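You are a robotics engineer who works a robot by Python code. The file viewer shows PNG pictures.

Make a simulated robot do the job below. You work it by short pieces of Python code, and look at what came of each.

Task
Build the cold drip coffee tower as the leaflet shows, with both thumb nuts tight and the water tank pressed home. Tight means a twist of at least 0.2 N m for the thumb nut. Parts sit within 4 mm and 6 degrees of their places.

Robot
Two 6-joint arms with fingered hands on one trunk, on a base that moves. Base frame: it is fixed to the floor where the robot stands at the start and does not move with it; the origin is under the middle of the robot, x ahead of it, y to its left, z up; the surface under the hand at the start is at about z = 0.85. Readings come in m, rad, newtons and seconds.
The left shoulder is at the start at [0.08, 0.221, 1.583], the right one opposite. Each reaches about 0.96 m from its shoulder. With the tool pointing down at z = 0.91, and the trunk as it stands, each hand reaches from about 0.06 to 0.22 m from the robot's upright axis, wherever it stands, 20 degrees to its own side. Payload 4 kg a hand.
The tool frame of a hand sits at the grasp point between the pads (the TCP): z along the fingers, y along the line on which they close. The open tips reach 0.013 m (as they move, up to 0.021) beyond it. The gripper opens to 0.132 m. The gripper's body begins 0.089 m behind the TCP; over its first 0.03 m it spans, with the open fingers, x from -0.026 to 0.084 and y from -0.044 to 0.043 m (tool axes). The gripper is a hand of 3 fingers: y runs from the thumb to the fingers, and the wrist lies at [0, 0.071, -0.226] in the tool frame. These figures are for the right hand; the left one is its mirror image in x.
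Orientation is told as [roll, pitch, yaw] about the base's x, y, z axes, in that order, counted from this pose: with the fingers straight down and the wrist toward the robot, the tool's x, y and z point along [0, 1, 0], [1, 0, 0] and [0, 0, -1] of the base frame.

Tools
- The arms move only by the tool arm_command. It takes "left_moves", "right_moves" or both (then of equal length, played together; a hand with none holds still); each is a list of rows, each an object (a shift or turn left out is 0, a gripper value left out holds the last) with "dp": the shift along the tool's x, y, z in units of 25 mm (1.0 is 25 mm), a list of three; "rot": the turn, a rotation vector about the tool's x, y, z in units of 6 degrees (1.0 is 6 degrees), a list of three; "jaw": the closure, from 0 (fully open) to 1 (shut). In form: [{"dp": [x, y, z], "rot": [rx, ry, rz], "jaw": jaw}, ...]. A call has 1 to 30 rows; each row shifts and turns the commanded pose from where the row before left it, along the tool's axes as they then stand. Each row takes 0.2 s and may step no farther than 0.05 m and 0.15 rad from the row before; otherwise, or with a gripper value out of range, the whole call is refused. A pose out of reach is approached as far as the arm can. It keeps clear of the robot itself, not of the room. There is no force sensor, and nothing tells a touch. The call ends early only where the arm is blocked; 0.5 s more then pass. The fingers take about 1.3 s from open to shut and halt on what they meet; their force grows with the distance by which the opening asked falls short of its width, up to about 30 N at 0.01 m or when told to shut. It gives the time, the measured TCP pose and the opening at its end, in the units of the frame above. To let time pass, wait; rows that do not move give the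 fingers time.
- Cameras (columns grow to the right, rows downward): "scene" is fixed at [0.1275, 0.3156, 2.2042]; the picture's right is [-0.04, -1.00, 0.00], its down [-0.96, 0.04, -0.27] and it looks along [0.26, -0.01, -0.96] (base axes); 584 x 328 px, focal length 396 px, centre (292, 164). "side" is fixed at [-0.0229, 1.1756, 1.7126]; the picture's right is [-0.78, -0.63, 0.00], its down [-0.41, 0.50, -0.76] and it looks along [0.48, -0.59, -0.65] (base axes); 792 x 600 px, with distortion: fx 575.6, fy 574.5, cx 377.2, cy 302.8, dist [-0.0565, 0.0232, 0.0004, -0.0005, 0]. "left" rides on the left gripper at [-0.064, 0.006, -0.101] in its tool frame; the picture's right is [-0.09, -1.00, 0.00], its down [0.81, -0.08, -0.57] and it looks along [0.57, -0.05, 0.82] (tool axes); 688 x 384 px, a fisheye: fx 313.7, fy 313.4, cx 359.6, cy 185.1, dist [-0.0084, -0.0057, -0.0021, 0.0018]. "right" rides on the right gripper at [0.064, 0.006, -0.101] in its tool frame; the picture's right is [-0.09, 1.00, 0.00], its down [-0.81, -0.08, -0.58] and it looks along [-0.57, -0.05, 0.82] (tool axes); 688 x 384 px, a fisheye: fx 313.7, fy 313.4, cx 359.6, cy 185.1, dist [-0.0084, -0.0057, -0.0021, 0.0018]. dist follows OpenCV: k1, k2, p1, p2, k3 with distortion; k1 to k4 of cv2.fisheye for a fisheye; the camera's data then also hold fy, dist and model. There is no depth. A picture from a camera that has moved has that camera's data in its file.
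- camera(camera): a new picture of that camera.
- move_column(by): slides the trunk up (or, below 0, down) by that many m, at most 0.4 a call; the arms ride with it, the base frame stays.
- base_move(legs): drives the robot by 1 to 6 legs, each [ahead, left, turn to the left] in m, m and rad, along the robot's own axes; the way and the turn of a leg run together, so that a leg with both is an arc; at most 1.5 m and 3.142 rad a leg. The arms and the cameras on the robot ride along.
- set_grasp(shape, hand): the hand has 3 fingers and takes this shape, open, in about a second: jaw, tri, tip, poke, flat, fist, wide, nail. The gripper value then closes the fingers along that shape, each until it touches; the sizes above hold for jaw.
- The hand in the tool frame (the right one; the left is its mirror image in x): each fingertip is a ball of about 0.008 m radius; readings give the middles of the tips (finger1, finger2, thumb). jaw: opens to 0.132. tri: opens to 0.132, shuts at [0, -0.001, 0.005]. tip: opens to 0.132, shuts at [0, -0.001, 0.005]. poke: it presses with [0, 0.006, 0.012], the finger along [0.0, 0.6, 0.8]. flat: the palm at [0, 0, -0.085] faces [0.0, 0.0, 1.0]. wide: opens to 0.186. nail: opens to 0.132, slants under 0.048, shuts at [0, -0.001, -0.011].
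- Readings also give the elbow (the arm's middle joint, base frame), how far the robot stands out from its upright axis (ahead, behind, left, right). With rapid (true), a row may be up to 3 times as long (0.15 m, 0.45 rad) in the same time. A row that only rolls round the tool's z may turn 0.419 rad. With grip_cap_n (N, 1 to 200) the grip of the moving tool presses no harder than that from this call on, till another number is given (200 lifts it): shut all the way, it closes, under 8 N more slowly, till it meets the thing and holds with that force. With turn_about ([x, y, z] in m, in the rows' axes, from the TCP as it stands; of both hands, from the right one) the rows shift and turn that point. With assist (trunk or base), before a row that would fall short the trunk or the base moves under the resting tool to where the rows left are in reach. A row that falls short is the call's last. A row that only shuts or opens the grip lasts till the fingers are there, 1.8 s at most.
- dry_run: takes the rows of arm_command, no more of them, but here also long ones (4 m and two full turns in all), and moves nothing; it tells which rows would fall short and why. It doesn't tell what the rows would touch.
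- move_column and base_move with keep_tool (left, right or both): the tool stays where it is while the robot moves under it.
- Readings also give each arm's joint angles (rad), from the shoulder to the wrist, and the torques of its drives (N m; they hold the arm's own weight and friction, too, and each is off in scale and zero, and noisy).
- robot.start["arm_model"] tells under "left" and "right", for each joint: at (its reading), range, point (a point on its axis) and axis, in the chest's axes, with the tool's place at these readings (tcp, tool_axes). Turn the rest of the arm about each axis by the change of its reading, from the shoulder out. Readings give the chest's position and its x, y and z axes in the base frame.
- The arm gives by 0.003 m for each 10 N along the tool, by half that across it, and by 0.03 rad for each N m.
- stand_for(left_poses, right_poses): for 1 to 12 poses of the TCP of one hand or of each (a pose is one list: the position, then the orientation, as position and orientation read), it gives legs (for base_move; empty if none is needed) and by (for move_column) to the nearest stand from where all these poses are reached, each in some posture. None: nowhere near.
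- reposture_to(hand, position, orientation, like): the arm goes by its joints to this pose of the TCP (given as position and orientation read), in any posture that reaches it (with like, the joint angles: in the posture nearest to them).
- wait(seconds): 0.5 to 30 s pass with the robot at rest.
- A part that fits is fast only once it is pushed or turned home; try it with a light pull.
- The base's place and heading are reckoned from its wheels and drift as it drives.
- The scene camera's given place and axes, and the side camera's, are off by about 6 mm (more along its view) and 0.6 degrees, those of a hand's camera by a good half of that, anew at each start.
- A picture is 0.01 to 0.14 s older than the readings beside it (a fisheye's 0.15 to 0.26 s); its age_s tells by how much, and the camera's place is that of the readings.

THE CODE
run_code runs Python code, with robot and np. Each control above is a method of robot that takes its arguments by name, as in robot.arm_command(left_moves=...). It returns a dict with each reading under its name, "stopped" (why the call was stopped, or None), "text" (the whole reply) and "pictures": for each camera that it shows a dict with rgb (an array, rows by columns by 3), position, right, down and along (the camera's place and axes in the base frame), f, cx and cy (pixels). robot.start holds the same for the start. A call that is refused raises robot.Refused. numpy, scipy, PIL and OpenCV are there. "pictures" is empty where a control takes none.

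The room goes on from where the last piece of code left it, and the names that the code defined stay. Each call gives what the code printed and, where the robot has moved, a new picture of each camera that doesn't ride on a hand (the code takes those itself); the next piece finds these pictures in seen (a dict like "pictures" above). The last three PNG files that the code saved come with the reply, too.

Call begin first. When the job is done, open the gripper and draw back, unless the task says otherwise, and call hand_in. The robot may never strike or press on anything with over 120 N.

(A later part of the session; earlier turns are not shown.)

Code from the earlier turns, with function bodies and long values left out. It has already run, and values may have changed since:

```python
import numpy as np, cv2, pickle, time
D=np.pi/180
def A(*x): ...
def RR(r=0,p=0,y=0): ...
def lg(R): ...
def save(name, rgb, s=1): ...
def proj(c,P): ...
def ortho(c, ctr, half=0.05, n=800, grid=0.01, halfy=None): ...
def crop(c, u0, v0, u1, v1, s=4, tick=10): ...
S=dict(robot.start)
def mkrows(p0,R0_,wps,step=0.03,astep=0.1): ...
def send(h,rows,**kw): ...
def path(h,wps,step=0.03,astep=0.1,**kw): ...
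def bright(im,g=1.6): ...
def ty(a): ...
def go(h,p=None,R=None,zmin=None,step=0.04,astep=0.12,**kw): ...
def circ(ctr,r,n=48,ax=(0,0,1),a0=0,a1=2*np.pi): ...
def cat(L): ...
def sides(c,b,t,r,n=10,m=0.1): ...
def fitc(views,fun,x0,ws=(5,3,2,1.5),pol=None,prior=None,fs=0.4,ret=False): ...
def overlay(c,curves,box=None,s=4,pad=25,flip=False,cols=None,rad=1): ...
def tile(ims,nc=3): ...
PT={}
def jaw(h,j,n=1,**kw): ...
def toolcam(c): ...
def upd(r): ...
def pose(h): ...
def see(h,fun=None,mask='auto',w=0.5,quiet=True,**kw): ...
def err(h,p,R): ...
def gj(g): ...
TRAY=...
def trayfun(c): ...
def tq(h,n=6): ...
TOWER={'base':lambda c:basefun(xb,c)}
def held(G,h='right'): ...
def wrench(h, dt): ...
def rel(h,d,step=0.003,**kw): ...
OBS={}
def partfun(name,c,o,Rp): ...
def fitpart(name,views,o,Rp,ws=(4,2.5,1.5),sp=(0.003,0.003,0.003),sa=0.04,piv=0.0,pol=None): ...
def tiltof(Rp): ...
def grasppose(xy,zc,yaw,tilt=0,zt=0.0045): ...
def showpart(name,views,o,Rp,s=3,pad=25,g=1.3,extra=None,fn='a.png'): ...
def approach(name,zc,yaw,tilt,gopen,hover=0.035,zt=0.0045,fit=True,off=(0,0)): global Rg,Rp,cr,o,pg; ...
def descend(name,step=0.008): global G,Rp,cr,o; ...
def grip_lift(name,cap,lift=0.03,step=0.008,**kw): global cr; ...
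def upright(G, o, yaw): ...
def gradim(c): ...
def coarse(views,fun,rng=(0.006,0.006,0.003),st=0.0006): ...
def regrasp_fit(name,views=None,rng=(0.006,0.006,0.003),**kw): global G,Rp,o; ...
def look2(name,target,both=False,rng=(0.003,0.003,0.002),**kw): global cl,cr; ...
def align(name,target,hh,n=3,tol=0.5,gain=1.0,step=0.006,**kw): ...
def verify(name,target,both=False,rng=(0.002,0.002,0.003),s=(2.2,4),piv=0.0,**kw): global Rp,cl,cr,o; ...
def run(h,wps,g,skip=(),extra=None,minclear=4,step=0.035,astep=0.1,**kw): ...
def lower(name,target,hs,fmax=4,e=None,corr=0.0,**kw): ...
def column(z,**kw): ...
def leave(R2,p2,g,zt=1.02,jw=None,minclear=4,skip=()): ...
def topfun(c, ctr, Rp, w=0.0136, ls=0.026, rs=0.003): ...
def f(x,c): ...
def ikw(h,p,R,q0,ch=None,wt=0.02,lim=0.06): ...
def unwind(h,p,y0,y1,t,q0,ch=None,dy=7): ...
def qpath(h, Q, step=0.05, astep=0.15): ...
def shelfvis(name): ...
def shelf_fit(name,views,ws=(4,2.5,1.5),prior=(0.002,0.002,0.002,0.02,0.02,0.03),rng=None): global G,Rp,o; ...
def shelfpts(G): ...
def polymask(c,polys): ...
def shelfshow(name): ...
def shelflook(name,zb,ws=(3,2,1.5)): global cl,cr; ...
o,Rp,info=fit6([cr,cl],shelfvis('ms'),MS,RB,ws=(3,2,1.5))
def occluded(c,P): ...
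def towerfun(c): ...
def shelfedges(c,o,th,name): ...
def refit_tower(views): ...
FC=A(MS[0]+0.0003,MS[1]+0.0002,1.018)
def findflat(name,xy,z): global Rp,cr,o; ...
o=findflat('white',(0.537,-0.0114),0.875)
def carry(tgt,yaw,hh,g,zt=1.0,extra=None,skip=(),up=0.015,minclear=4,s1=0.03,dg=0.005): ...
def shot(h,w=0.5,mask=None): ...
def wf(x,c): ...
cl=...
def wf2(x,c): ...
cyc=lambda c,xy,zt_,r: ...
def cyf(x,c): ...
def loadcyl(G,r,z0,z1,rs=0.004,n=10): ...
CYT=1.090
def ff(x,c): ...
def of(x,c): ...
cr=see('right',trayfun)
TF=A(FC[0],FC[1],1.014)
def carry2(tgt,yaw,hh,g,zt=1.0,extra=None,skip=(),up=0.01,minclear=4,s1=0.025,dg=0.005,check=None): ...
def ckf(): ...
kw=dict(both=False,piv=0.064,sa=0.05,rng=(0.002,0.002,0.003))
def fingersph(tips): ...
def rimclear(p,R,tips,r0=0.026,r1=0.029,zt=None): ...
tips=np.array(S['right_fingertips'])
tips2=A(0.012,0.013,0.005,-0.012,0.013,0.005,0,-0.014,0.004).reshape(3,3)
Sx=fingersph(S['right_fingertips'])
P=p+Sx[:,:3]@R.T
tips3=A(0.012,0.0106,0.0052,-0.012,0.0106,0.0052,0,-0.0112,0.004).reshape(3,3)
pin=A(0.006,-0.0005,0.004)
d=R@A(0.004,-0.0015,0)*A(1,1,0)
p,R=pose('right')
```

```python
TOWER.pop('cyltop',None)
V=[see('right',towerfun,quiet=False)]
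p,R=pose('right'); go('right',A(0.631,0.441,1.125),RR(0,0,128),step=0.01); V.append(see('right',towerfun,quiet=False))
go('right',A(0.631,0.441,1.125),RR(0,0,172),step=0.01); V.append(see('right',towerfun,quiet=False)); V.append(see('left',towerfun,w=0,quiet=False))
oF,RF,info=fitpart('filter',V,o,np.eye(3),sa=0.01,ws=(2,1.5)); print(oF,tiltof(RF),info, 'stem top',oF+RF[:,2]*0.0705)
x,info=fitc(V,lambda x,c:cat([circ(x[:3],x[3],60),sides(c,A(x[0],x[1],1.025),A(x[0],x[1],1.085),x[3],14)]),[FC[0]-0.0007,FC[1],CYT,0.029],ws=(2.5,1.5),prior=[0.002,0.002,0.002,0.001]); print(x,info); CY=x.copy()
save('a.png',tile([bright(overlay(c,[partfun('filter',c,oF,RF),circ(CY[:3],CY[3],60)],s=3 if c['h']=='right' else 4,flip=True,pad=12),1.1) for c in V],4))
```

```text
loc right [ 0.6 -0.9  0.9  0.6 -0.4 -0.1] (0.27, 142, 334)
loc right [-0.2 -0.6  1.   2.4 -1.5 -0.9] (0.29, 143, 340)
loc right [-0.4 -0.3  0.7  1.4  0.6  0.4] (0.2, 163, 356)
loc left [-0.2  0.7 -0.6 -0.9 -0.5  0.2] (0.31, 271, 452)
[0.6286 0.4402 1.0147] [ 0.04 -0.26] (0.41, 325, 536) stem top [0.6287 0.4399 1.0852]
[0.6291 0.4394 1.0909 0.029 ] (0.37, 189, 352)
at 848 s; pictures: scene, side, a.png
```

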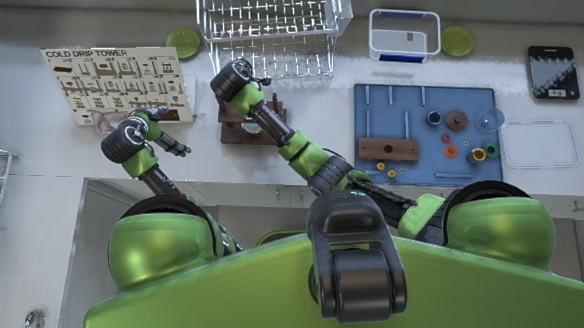

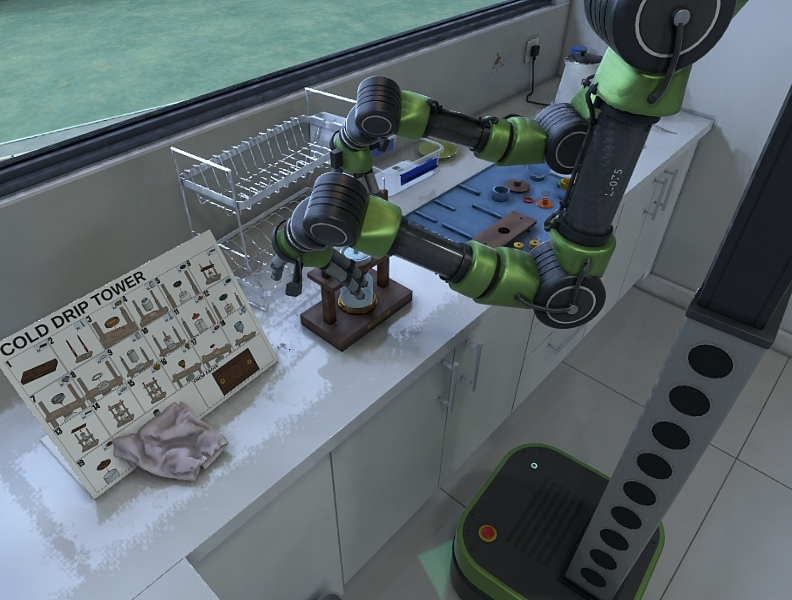

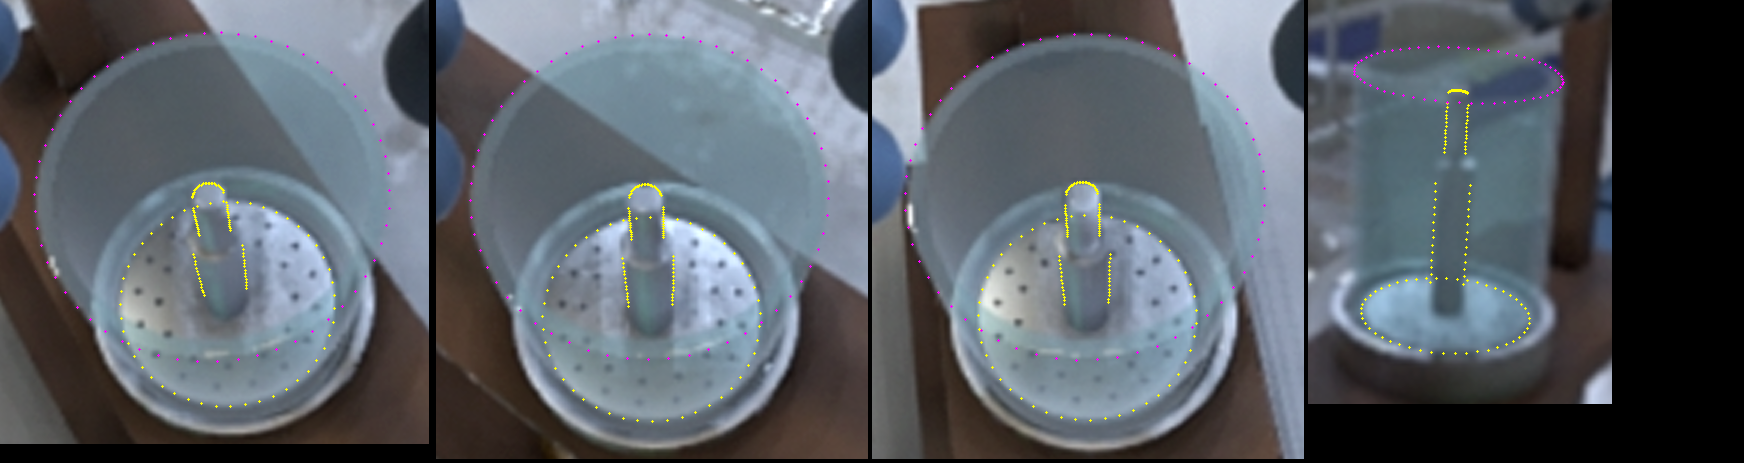

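```python
STEM=A(0.6287,0.4399,1.0852); CYT=1.0907
OBS['cylT']=(CY[0],CY[1],0.029,1.01,CYT)
TOWER['cyltop']=lambda c: circ(A(CY[0],CY[1],CYT),0.029,40)
pg,Rg=grasppose(PT['orange'],0.868,105)
leave(Rg,pg+A(0,0,0.10),0.05,zt=1.03)
column(1.47,keep_tool='right')
approach('orange',0.868,105,0,0.024,hover=0.03,off=(0,-0.0028))
descend('orange',step=0.006)
e=err('right',pg,Rg)[0]
if np.linalg.norm(e)>0.9: rel('right',e/1000); cr=see('right',trayfun); print(err('right',pg,Rg))
p,R=pose('right'); G=(R.T@(o-p),R.T@Rp); print(G[0],S['right_fingertips'])
showpart('orange',[cr],o,Rp,s=4,pad=40)
```

```text
plan True [ 0.62  0.09  0.    1.56 -0.47 -1.13 -2.37] [(23.7, 'cylT', 'finger'), (33.0, 'postR', 'finger'), (33.3, 'studR', 'finger')]
chest [0.0784, 0.2693, 1.4731]
loc right [-0.  -0.6  0.1 -1.   2.2  0.4] (0.26, 623, 956)
orange shift [ 0.0943 -0.0041] (0.15, 81, 96)
clear [(18.5, 'red', 'finger'), (18.8, 'valve', 'finger'), (22.7, 'w2', 'finger')] gap 0.0244
loc right [ 1.1 -0.3 -0.6 -1.1  2.5  0.1] (0.29, 492, 956)
err (array([ 0.7061,  0.7181, -0.0699]), array([0.0724, 0.0074, 0.0247]))
(array([-0.295 , -0.1338, -0.4116]), array([ 0.0469, -0.0157,  0.0038]))
[0.0003 0.0028 0.0184] [[0.0119, 0.0205, 0.006], [-0.0124, 0.0195, 0.005], [0.0009, -0.0211, 0.0038]]
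at 862 s; pictures: scene, side, a.png
```

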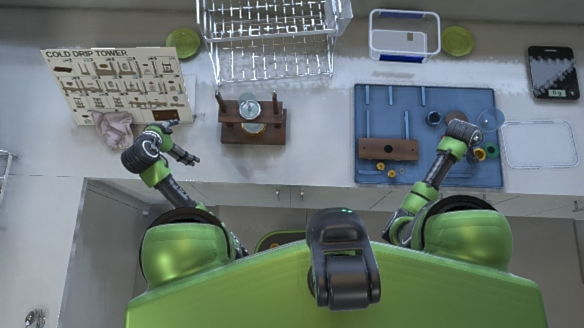

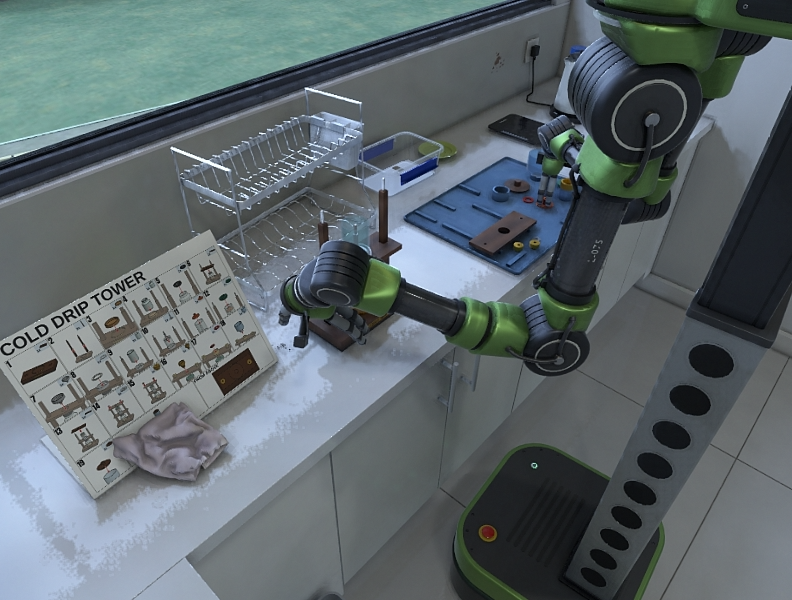

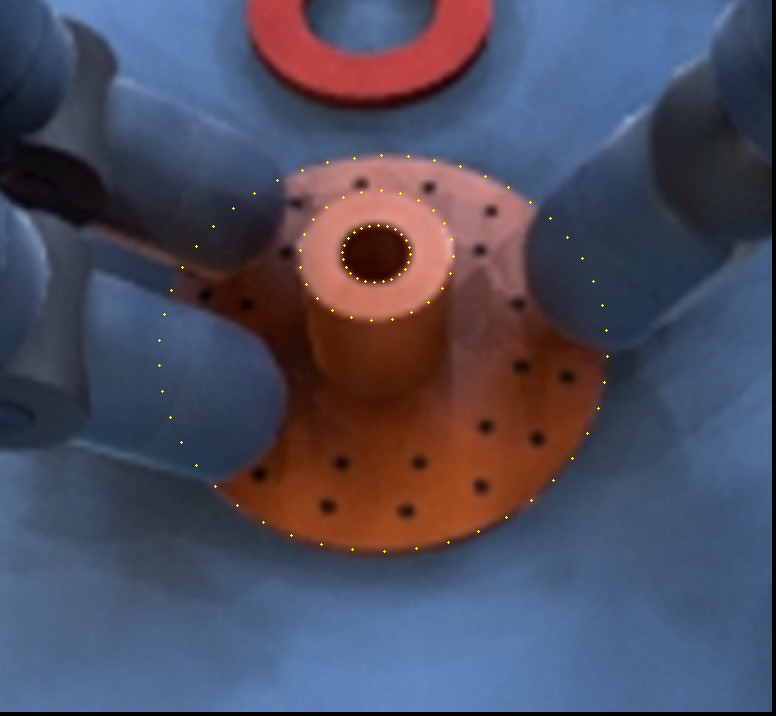

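```python
TRAY.pop('orange',None); OBS.pop('knob',None) if 0 else None
print(OBS.get('knob'),OBS.get('orange'))
grip_lift('orange',8,lift=0.02,step=0.005,piv=0.014,sa=0.1,rng=(0.003,0.003,0.003))
upd(robot.wait(seconds=2)); cr=see('right',trayfun); regrasp_fit('orange',piv=0.014,sa=0.1,rng=(0.002,0.002,0.002)); print(G[0],S['right_fingertips'])
showpart('orange',[cr],o,Rp,s=4,pad=40)
```

```text
(np.float64(0.6184340530378484), np.float64(-0.2937115992603525), 0.01, 0.85, 0.879) (np.float64(0.508545484337888), np.float64(-0.258061945005456), 0.0075, 0.85, 0.874)
gap 0.0061 [[0.0118, 0.0093, 0.0054], [-0.0124, 0.0108, 0.0047], [-0.0001, -0.0102, 0.0029]]
gap 0.006
orange in-hand change [ 0.64  1.18 -2.31] tilt [-0.35  1.23] (0.26, 34, 96)
orange in-hand change [-1.42 -0.85  2.31] tilt [-0.37  1.13] (0.14, 38, 96)
[-0.0005  0.0031  0.0184] [[0.0118, 0.0093, 0.0054], [-0.012, 0.0098, 0.0033], [0.0, -0.0107, 0.0038]]
at 868 s; pictures: scene, side, a.png
```

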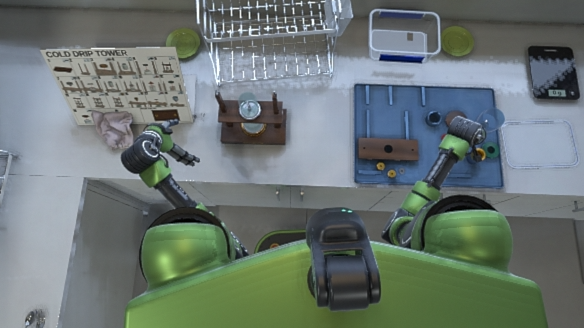

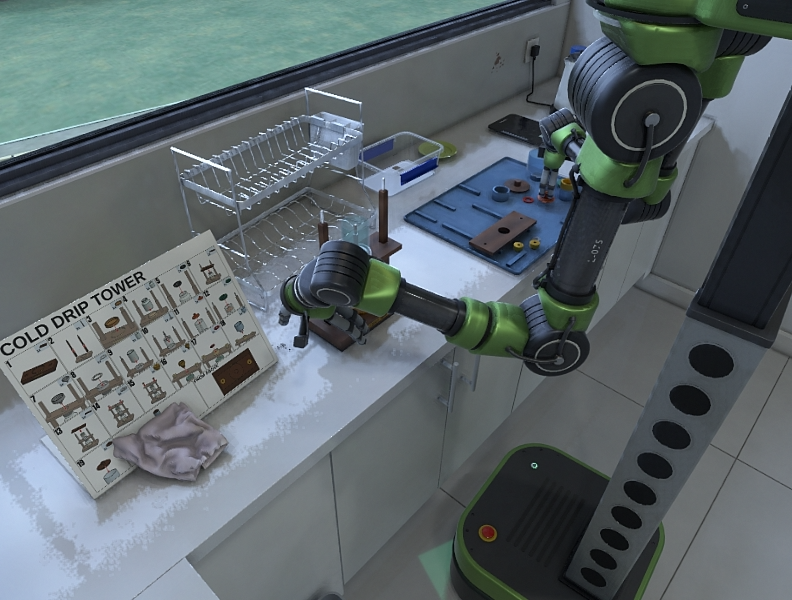

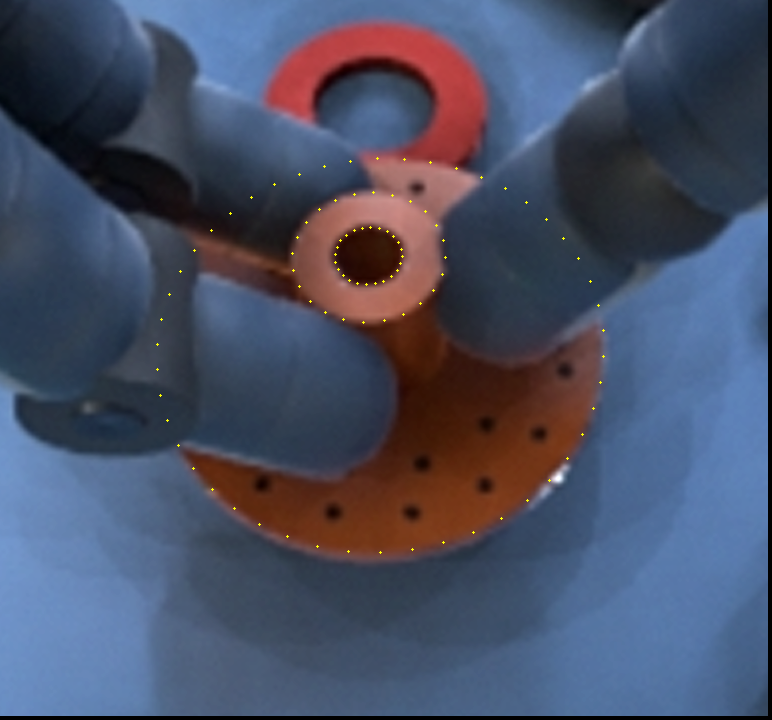

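```python
UNM={'orange':(0.0095,0.0188)}
def regrasp_fit(name,views=None,rng=(0.006,0.006,0.003),**kw):
    global G,o,Rp
    views=views or [cr]
    o0,R0_=held(G)
    if name in UNM:
        for c in views:
            if c['h']=='right' and c.get('mask') is not None:
                m=c['mask'].astype(np.uint8); cv2.fillConvexPoly(m,np.round(proj(c,circ(o0+R0_[:,2]*UNM[name][1],UNM[name][0],24,R0_[:,2])[0])).astype(np.int32),0); c['mask']=m>0
    o1=o0+coarse(views,lambda c:partfun(name,c,o0,R0_),rng)
    kw.setdefault('ws',(3,2,1.5))
    o,Rp,info=fitpart(name,views,o1,R0_,**kw); p,R=pose('right')
    print(name,'in-hand change',np.round(R.T@(o-o0)*1000,2),'tilt',tiltof(Rp),info); G=(R.T@(o-p),R.T@Rp)
cr=see('right',trayfun); regrasp_fit('orange',piv=0.014,sa=0.1,rng=(0.002,0.002,0.002)); print(G[0])
rel('right',A(0,0,0.07),0.015)
column(1.58,keep_tool='right')
TO=A(STEM[0],STEM[1],1.0645)
carry2(TO,150,0.040,0.006,zt=0.98,extra=loadcyl(G,0.0246,0,0.008),dg=0.004)
kw=dict(piv=0.014,sa=0.08,rng=(0.002,0.002,0.002))
e=look2('orange',TO,both=False,**kw)
showpart('orange',[cr,cl],o,Rp,s=[4,7],pad=30,extra=lambda c:[circ(A(CY[0],CY[1],CYT),0.029,60),circ(STEM,0.0027,12)],g=1.0)
```

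```text
orange in-hand change [ 0.08  0.17 -0.25] tilt [-0.32  0.69] (0.19, 65, 96)
[-0.0004  0.0033  0.0182]
chest [0.0778, 0.2698, 1.5794]
plan True [-0.79  0.64  0.    1.17 -0.66 -1.6  -1.92] [(13.8, 'cylT', 'load'), (43.8, 'postR', 'finger'), (47.1, 'postL', 'finger')]
orange in-hand change [-0.15  0.18  0.04] tilt [-0.35 -1.38] (0.17, 62, 96)
  offset [-0.4  -0.14 39.62] loc (0.25, 102, 376) (0.3, 308, 493) gap 0.0051
at 884 s; pictures: scene, side, a.png
```

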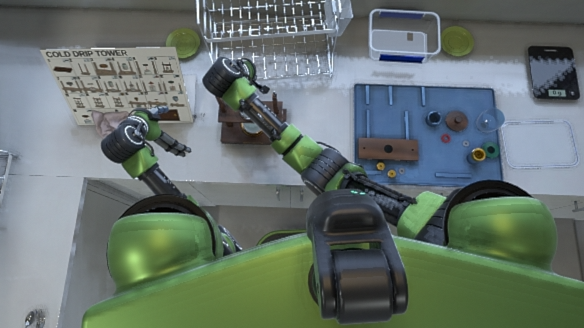

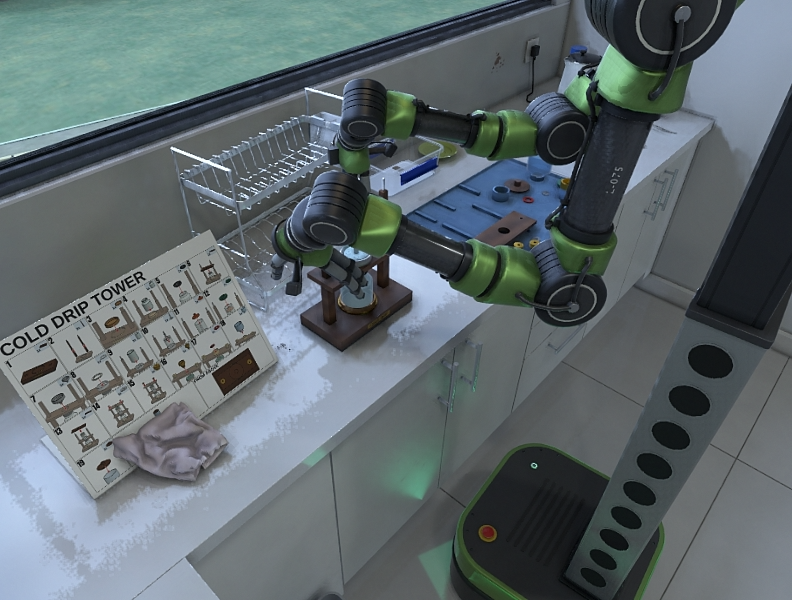

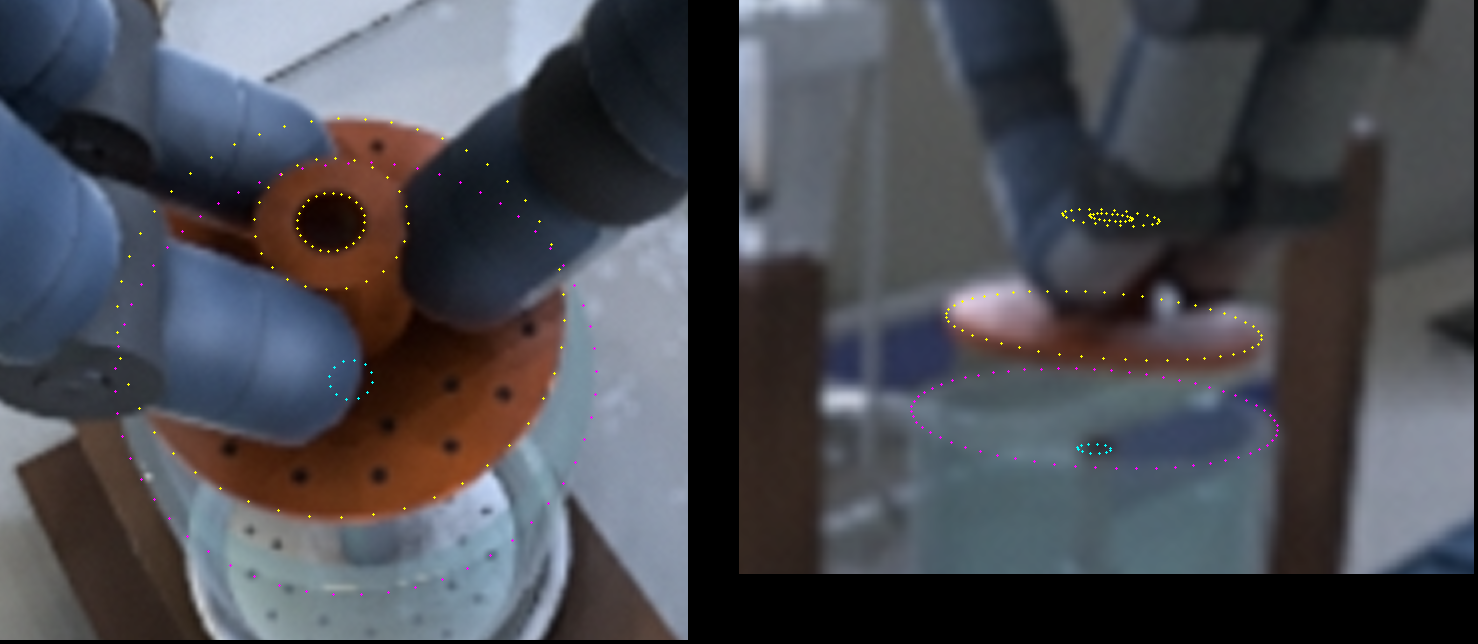

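```python
e=align('orange',TO,0.030,n=3,tol=0.35,step=0.004,both=False,**kw)
e=align('orange',TO,0.0245,n=3,tol=0.35,step=0.003,both=False,**kw)
showpart('orange',[cr,cl],o,Rp,s=[4,7],pad=30,extra=lambda c:[circ(A(CY[0],CY[1],CYT),0.029,60),circ(STEM,0.0027,12)],g=1.0,fn='b.png')
e=lower('orange',TO,[0.021,0.018],fmax=2.0,both=False,**kw)
showpart('orange',[cr,cl],o,Rp,s=[4,7],pad=30,extra=lambda c:[circ(A(CY[0],CY[1],CYT),0.029,60),circ(STEM,0.0027,12)],g=1.0); print(pose('right')[0])
```

```text
orange in-hand change [ 0.01  0.01 -0.02] tilt [-0.23 -1.3 ] (0.2, 63, 96)
  offset [-0.04 -0.37 30.68] loc (0.23, 101, 376) (0.31, 292, 493) gap 0.0051
orange in-hand change [ 0.01 -0.01  0.11] tilt [-0.3  -1.17] (0.2, 66, 96)
  offset [ 0.36 -0.12 29.86] loc (0.22, 104, 376) (0.3, 286, 493) gap 0.0052
orange in-hand change [ 0.21 -0.02  0.  ] tilt [-1.76  0.9 ] (0.14, 59, 96)
  offset [ 0.19 -0.28 29.98] loc (0.24, 102, 376) (0.31, 280, 493) gap 0.0053
orange in-hand change [ 0.04 -0.18 -0.22] tilt [-3.    1.19] (0.18, 55, 96)
  offset [ 0.02 -0.1  24.87] loc (0.26, 111, 376) (0.31, 287, 493) gap 0.0053
orange in-hand change [-0.77 -0.34  1.18] tilt [-3.96  1.82] (0.31, 54, 96)
  offset [-0.1   0.91 19.68] loc (0.3, 118, 376) (0.3, 284, 493) gap 0.0053
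  force [ 2.1  1.6 -0.1]
orange in-hand change [ 0.26  0.1  -0.4 ] tilt [-3.66  1.78] (0.28, 56, 96)
  offset [ 0.24  0.83 19.28] loc (0.19, 113, 376) (0.31, 290, 493) gap 0.0053
  force [ 0.6  0.3 -0.5]
[0.6314 0.4384 1.1026]
at 895 s; pictures: scene, side, b.png, a.png
```

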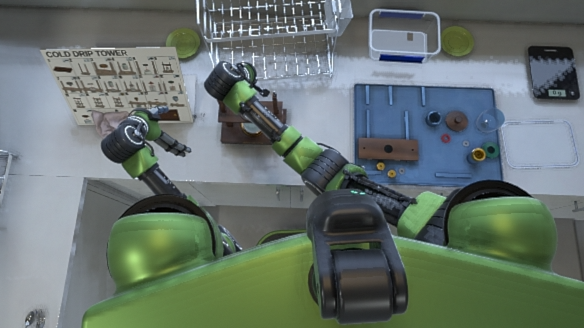

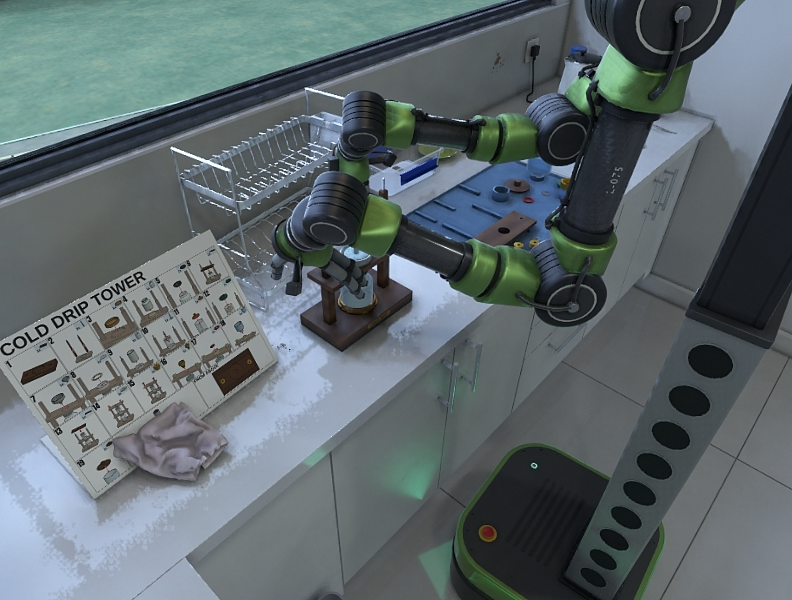

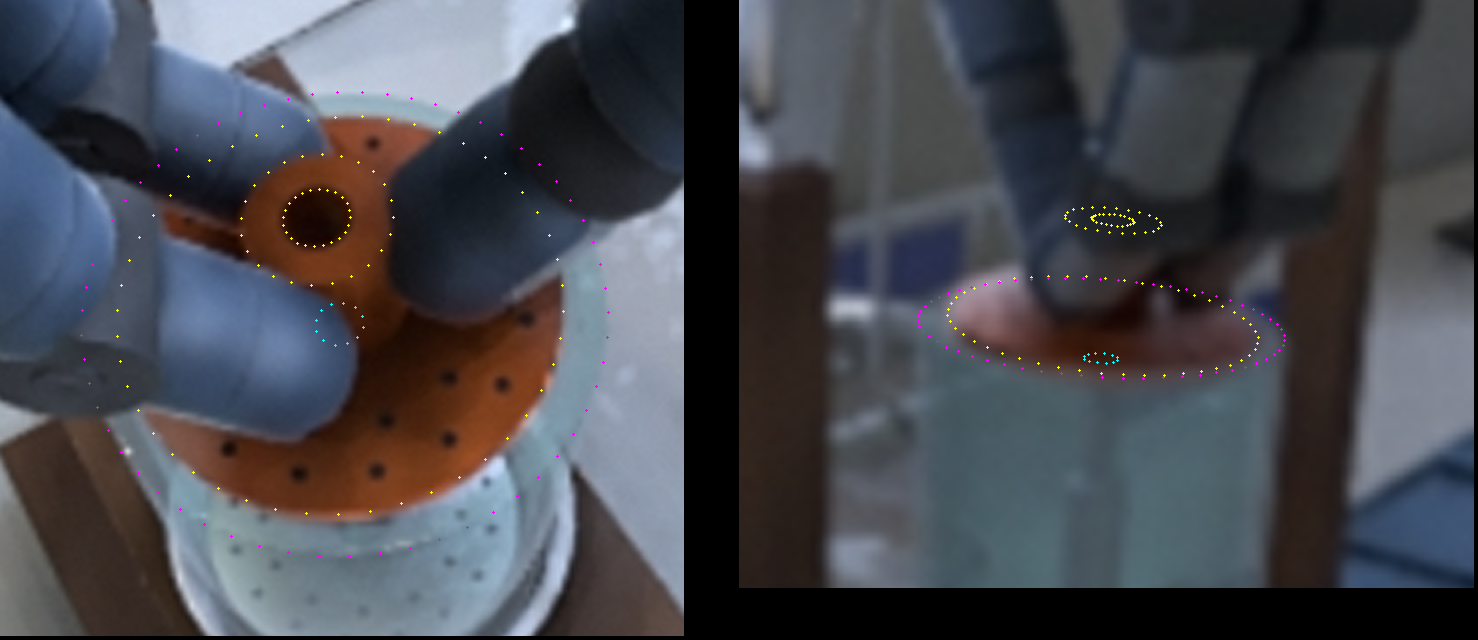

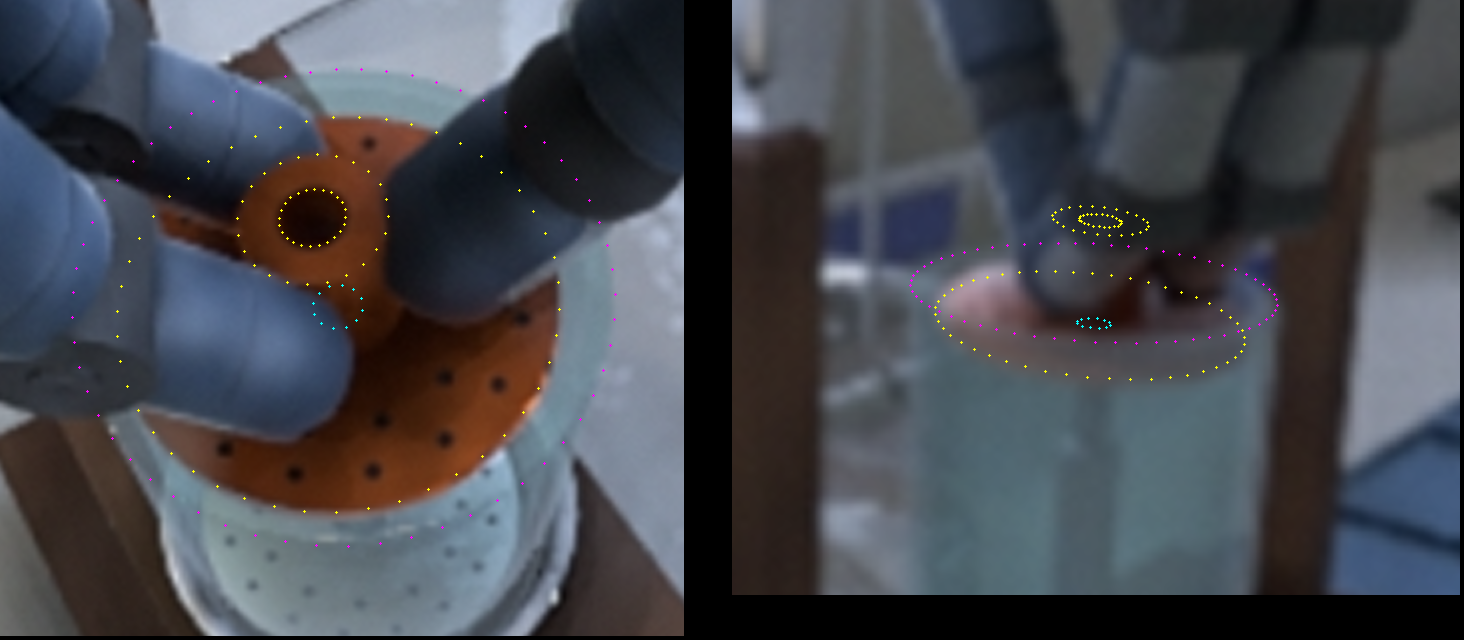

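```python
o0=held(G)[0]
pp,Rr=upright(G,A(TO[0]+0.0001,TO[1]+0.0002,o0[2]),150); p,R=pose('right'); print(pp-p,lg(Rr@R.T)/D)
path('right',[(pp,Rr)],0.001,0.02)
e=look2('orange',TO,both=False,**kw)
T0=tq('right',2)
tips4=A(0.012,0.0145,0.0052,-0.012,0.0145,0.0052,0,-0.015,0.004).reshape(3,3)
FC0=FC.copy()
def rimclear(p,R,tips,r0=0.026,r1=0.029):
    Sx=fingersph(tips); P=p+Sx[:,:3]@R.T; rr=np.hypot(P[:,0]-CY[0],P[:,1]-CY[1])
    dr=np.maximum(np.maximum(r0-rr,rr-r1),0); dz=np.maximum(P[:,2]-CYT,0)
    return (np.hypot(dr,dz)-Sx[:,3]).min()*1000
for k in range(3):
    p,R=pose('right'); cc=rimclear(p,R,tips4); print('rim clearance when open',cc,'now',rimclear(p,R,S['right_fingertips']))
    if cc<1.5: break
    rel('right',A(0,0,-min(0.002,(cc-0.3)/1000)),0.002); e=look2('orange',TO,both=False,**kw); w=wrench('right',tq('right',2)-T0); print('  force',np.round(w[:3],1),pose('right')[0])
    if w[2]<-2.5: break
showpart('orange',[cr,cl],o,Rp,s=[4,7],pad=30,extra=lambda c:[circ(A(CY[0],CY[1],CYT),0.029,60),circ(STEM,0.0027,12)],g=1.2)
```

```text
[ 0.0011 -0.0012 -0.0003] [1.7819 3.6612 0.0727]
orange in-hand change [-0.16  0.05  0.11] tilt [-0.  -0.4] (0.2, 54, 96)
  offset [-0.02 -0.34 18.67] loc (0.23, 101, 374) (0.3, 282, 493) gap 0.0053
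rim clearance when open 0.6584507928151517 now 5.301144955271083
at 898 s; pictures: scene, side, a.png
```

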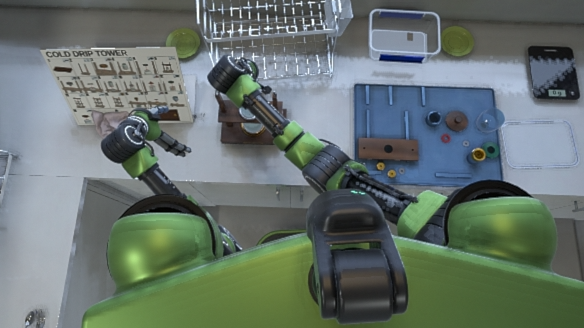

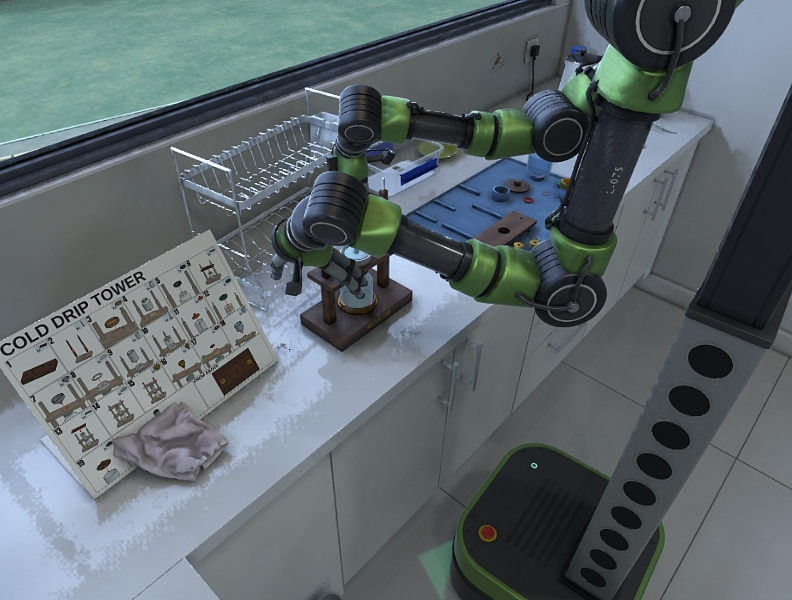

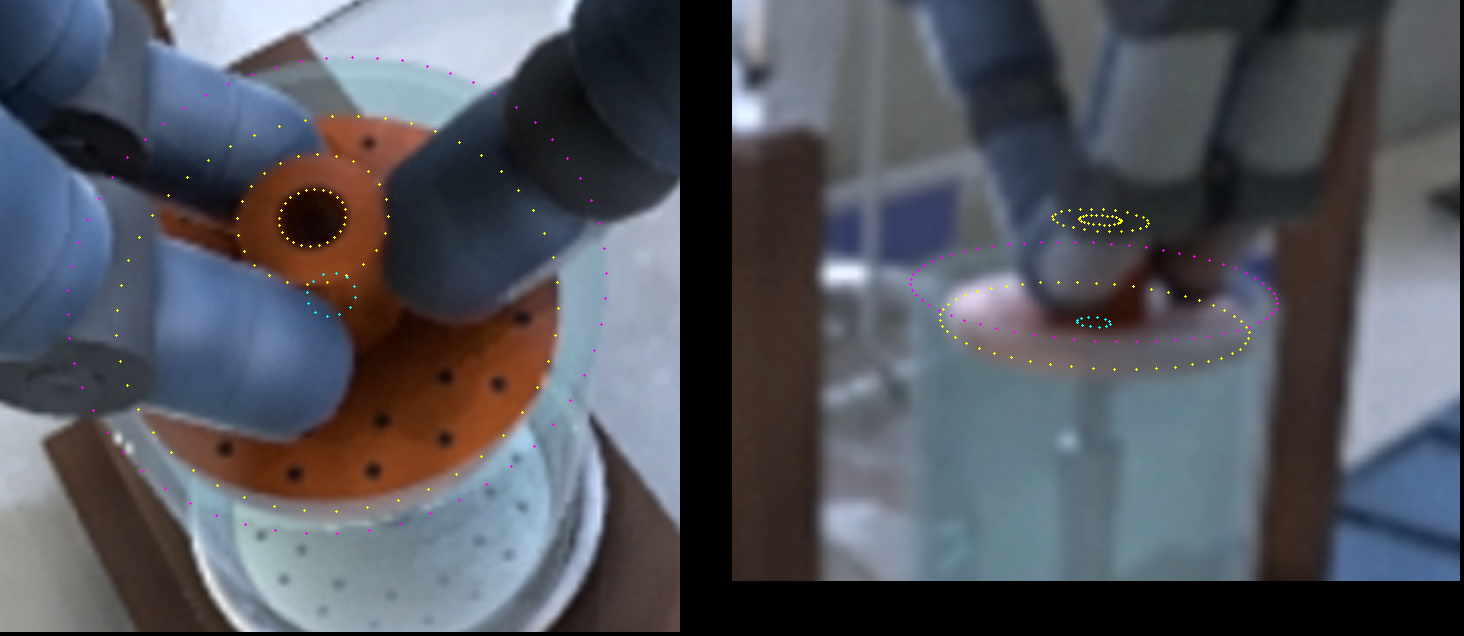

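```python
rel('right',A(0,0,-0.003),0.002); e=look2('orange',TO,both=False,**kw); w=wrench('right',tq('right',2)-T0); p,R=pose('right'); print('  force',np.round(w[:3],1),p,rimclear(p,R,S['right_fingertips']))
if w[2]>-2.5 and e[2]<17.2:
    rows=mkrows(p,R,[(p+A(0,0,0.001),None,gj(0.011)),(p+A(0,0,0.004),None),(p+A(0,0,0.014),None)],0.004); send('right',rows)
    print(S['right_fingertips']); jaw('right',gj(0.045)); rel('right',A(0,0,0.012),0.006)
    verify('orange',TO,both=True,piv=0.0,s=(4,6),rng=(0.002,0.002,0.005))
```

```text
orange in-hand change [ 0.66  0.24 -1.01] tilt [ 0.67 -0.82] (0.15, 53, 96)
  offset [-0.33 -0.61 17.23] loc (0.25, 103, 374) (0.3, 287, 493) gap 0.0053
  force [-1.9 -1.5  1.4] [0.6325 0.4367 1.0993] 2.498377917195595
at 900 s; pictures: scene, side
```

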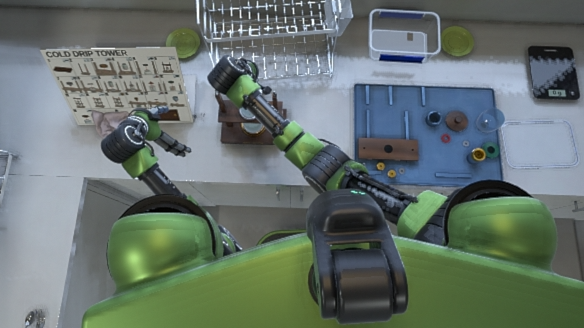

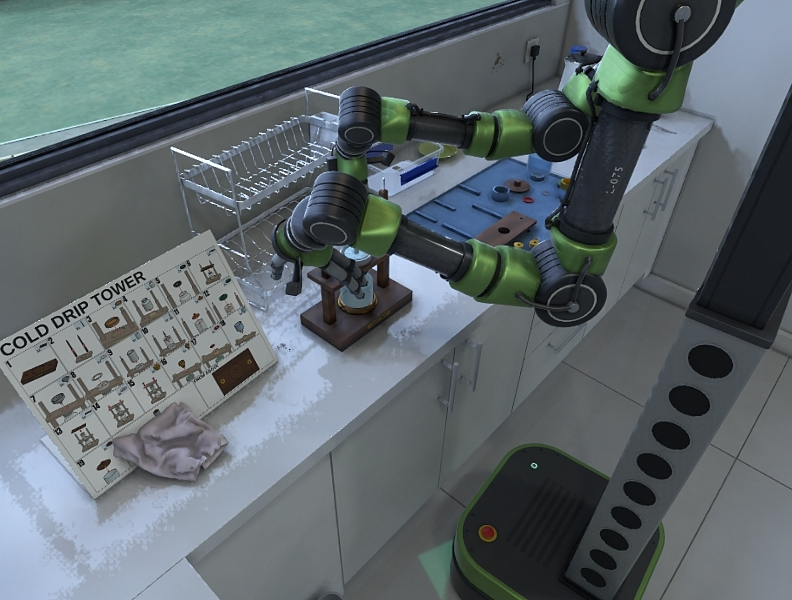

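```python
showpart('orange',[cr,cl],o,Rp,s=[4,7],pad=30,extra=lambda c:[circ(A(CY[0],CY[1],CYT),0.029,60),circ(STEM,0.0027,12)],g=1.2,fn='b.png')
p,R=pose('right')
rows=mkrows(p,R,[(p+A(0,0,0.001),None,gj(0.011)),(p+A(0,0,0.004),None),(p+A(0,0,0.014),None)],0.004); send('right',rows)
print(S['right_fingertips']); jaw('right',gj(0.045)); rel('right',A(0,0,0.012),0.006)
verify('orange',TO,both=True,piv=0.0,s=(4,6),rng=(0.002,0.002,0.005))
```

```text
[[0.0121, 0.0134, 0.0056], [-0.0117, 0.0142, 0.0059], [-0.0007, -0.0147, 0.0035]]
orange rests at [-0.37 -0.74  1.16] z 1.0657 tilt [ 0.17 -0.32] (0.32, 116, 192)
at 904 s; pictures: scene, side, b.png, a.png
```

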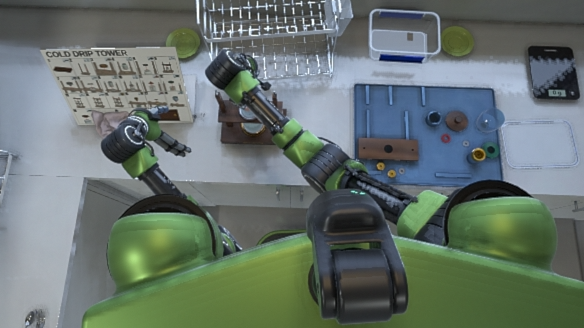

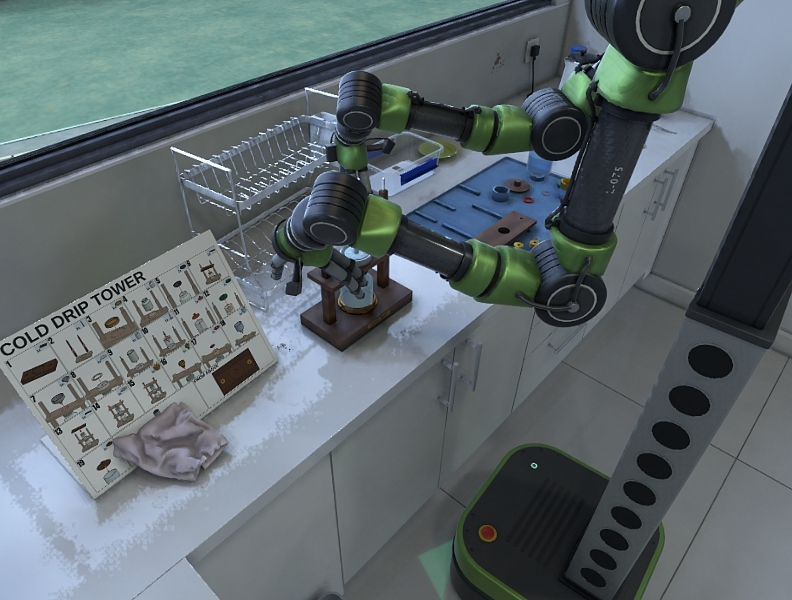

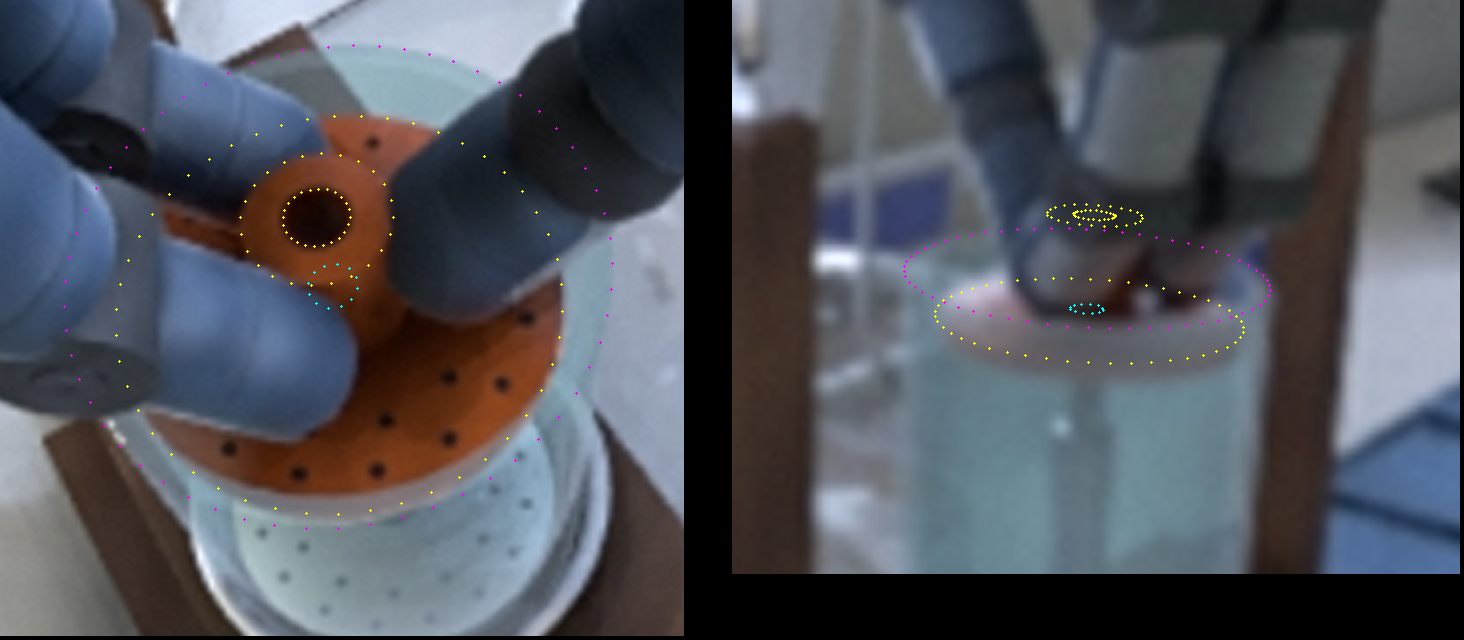

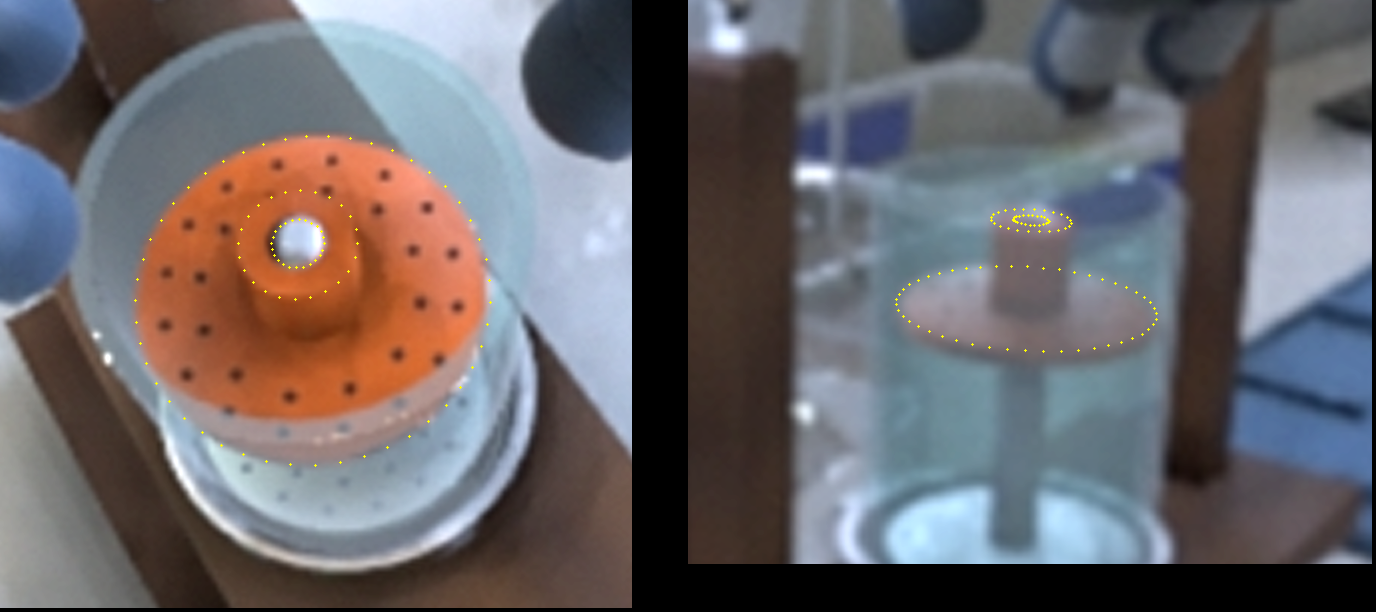

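```python
OBS.pop('orange',None)
Rg=RR(0,0,75); 
leave(Rg,A(*PT['green'],0.985),0.045,zt=1.03)
column(1.45,keep_tool='right')
upd(robot.set_grasp(shape='jaw',hand='right')); jaw('right',gj(0.07),grip_cap_n=200)
V=[]
for p_,y_ in (((0.49,-0.40,0.93),70),((0.49,-0.41,0.925),100),((0.485,-0.40,0.935),45)):
    run('right',[(A(p_[0],p_[1],0.96),RR(0,0,y_)),(A(*p_),RR(0,0,y_))],0.07,step=0.02); V.append(see('right',trayfun,quiet=False))
    rel('right',A(0,0,0.03),0.02)
save('a.png',tile([bright(crop(c,180,80,520,384,s=1.9,tick=0)[::-1,::-1],1.2) for c in V],3))
save('b.png',tile([bright(ortho(c,A(0.495,-0.395,0.859),0.07,600),1.2) for c in V],3))
```

```text
plan True [ 0.8   0.42  0.    1.13 -0.63 -1.22 -1.99] [(20.3, 'cylT', 'finger'), (32.8, 'postR', 'finger'), (34.0, 'studR', 'finger')]
chest [0.0775, 0.2682, 1.4508]
plan True [ 0.81  0.41  0.    1.37 -0.62 -1.45 -2.06] [(11.2, 'valve', 'finger'), (38.1, 'tank', 'finger'), (50.0, 'green', 'finger')]
loc right [ 0.3 -0.4 -0.4  0.8  0.4 -0. ] (0.19, 287, 828)
plan True [ 0.88  0.35  0.    1.44 -0.36 -1.19 -2.59] [(12.8, 'valve', 'finger'), (44.9, 'green', 'finger'), (45.7, 'tank', 'finger')]
loc right [ 1.  -0.3 -0.7 -3.3 -0.8  0. ] (0.2, 190, 828)
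plan True [ 0.81  0.49  0.    1.26 -0.71 -1.69 -1.7 ] [(22.3, 'valve', 'finger'), (23.9, 'tank', 'finger'), (54.8, 'green', 'finger')]
loc right [-0.6 -0.2 -1.   2.1  2.2  1.2] (0.16, 356, 828)
at 929 s; pictures: scene, side, a.png, b.png
```

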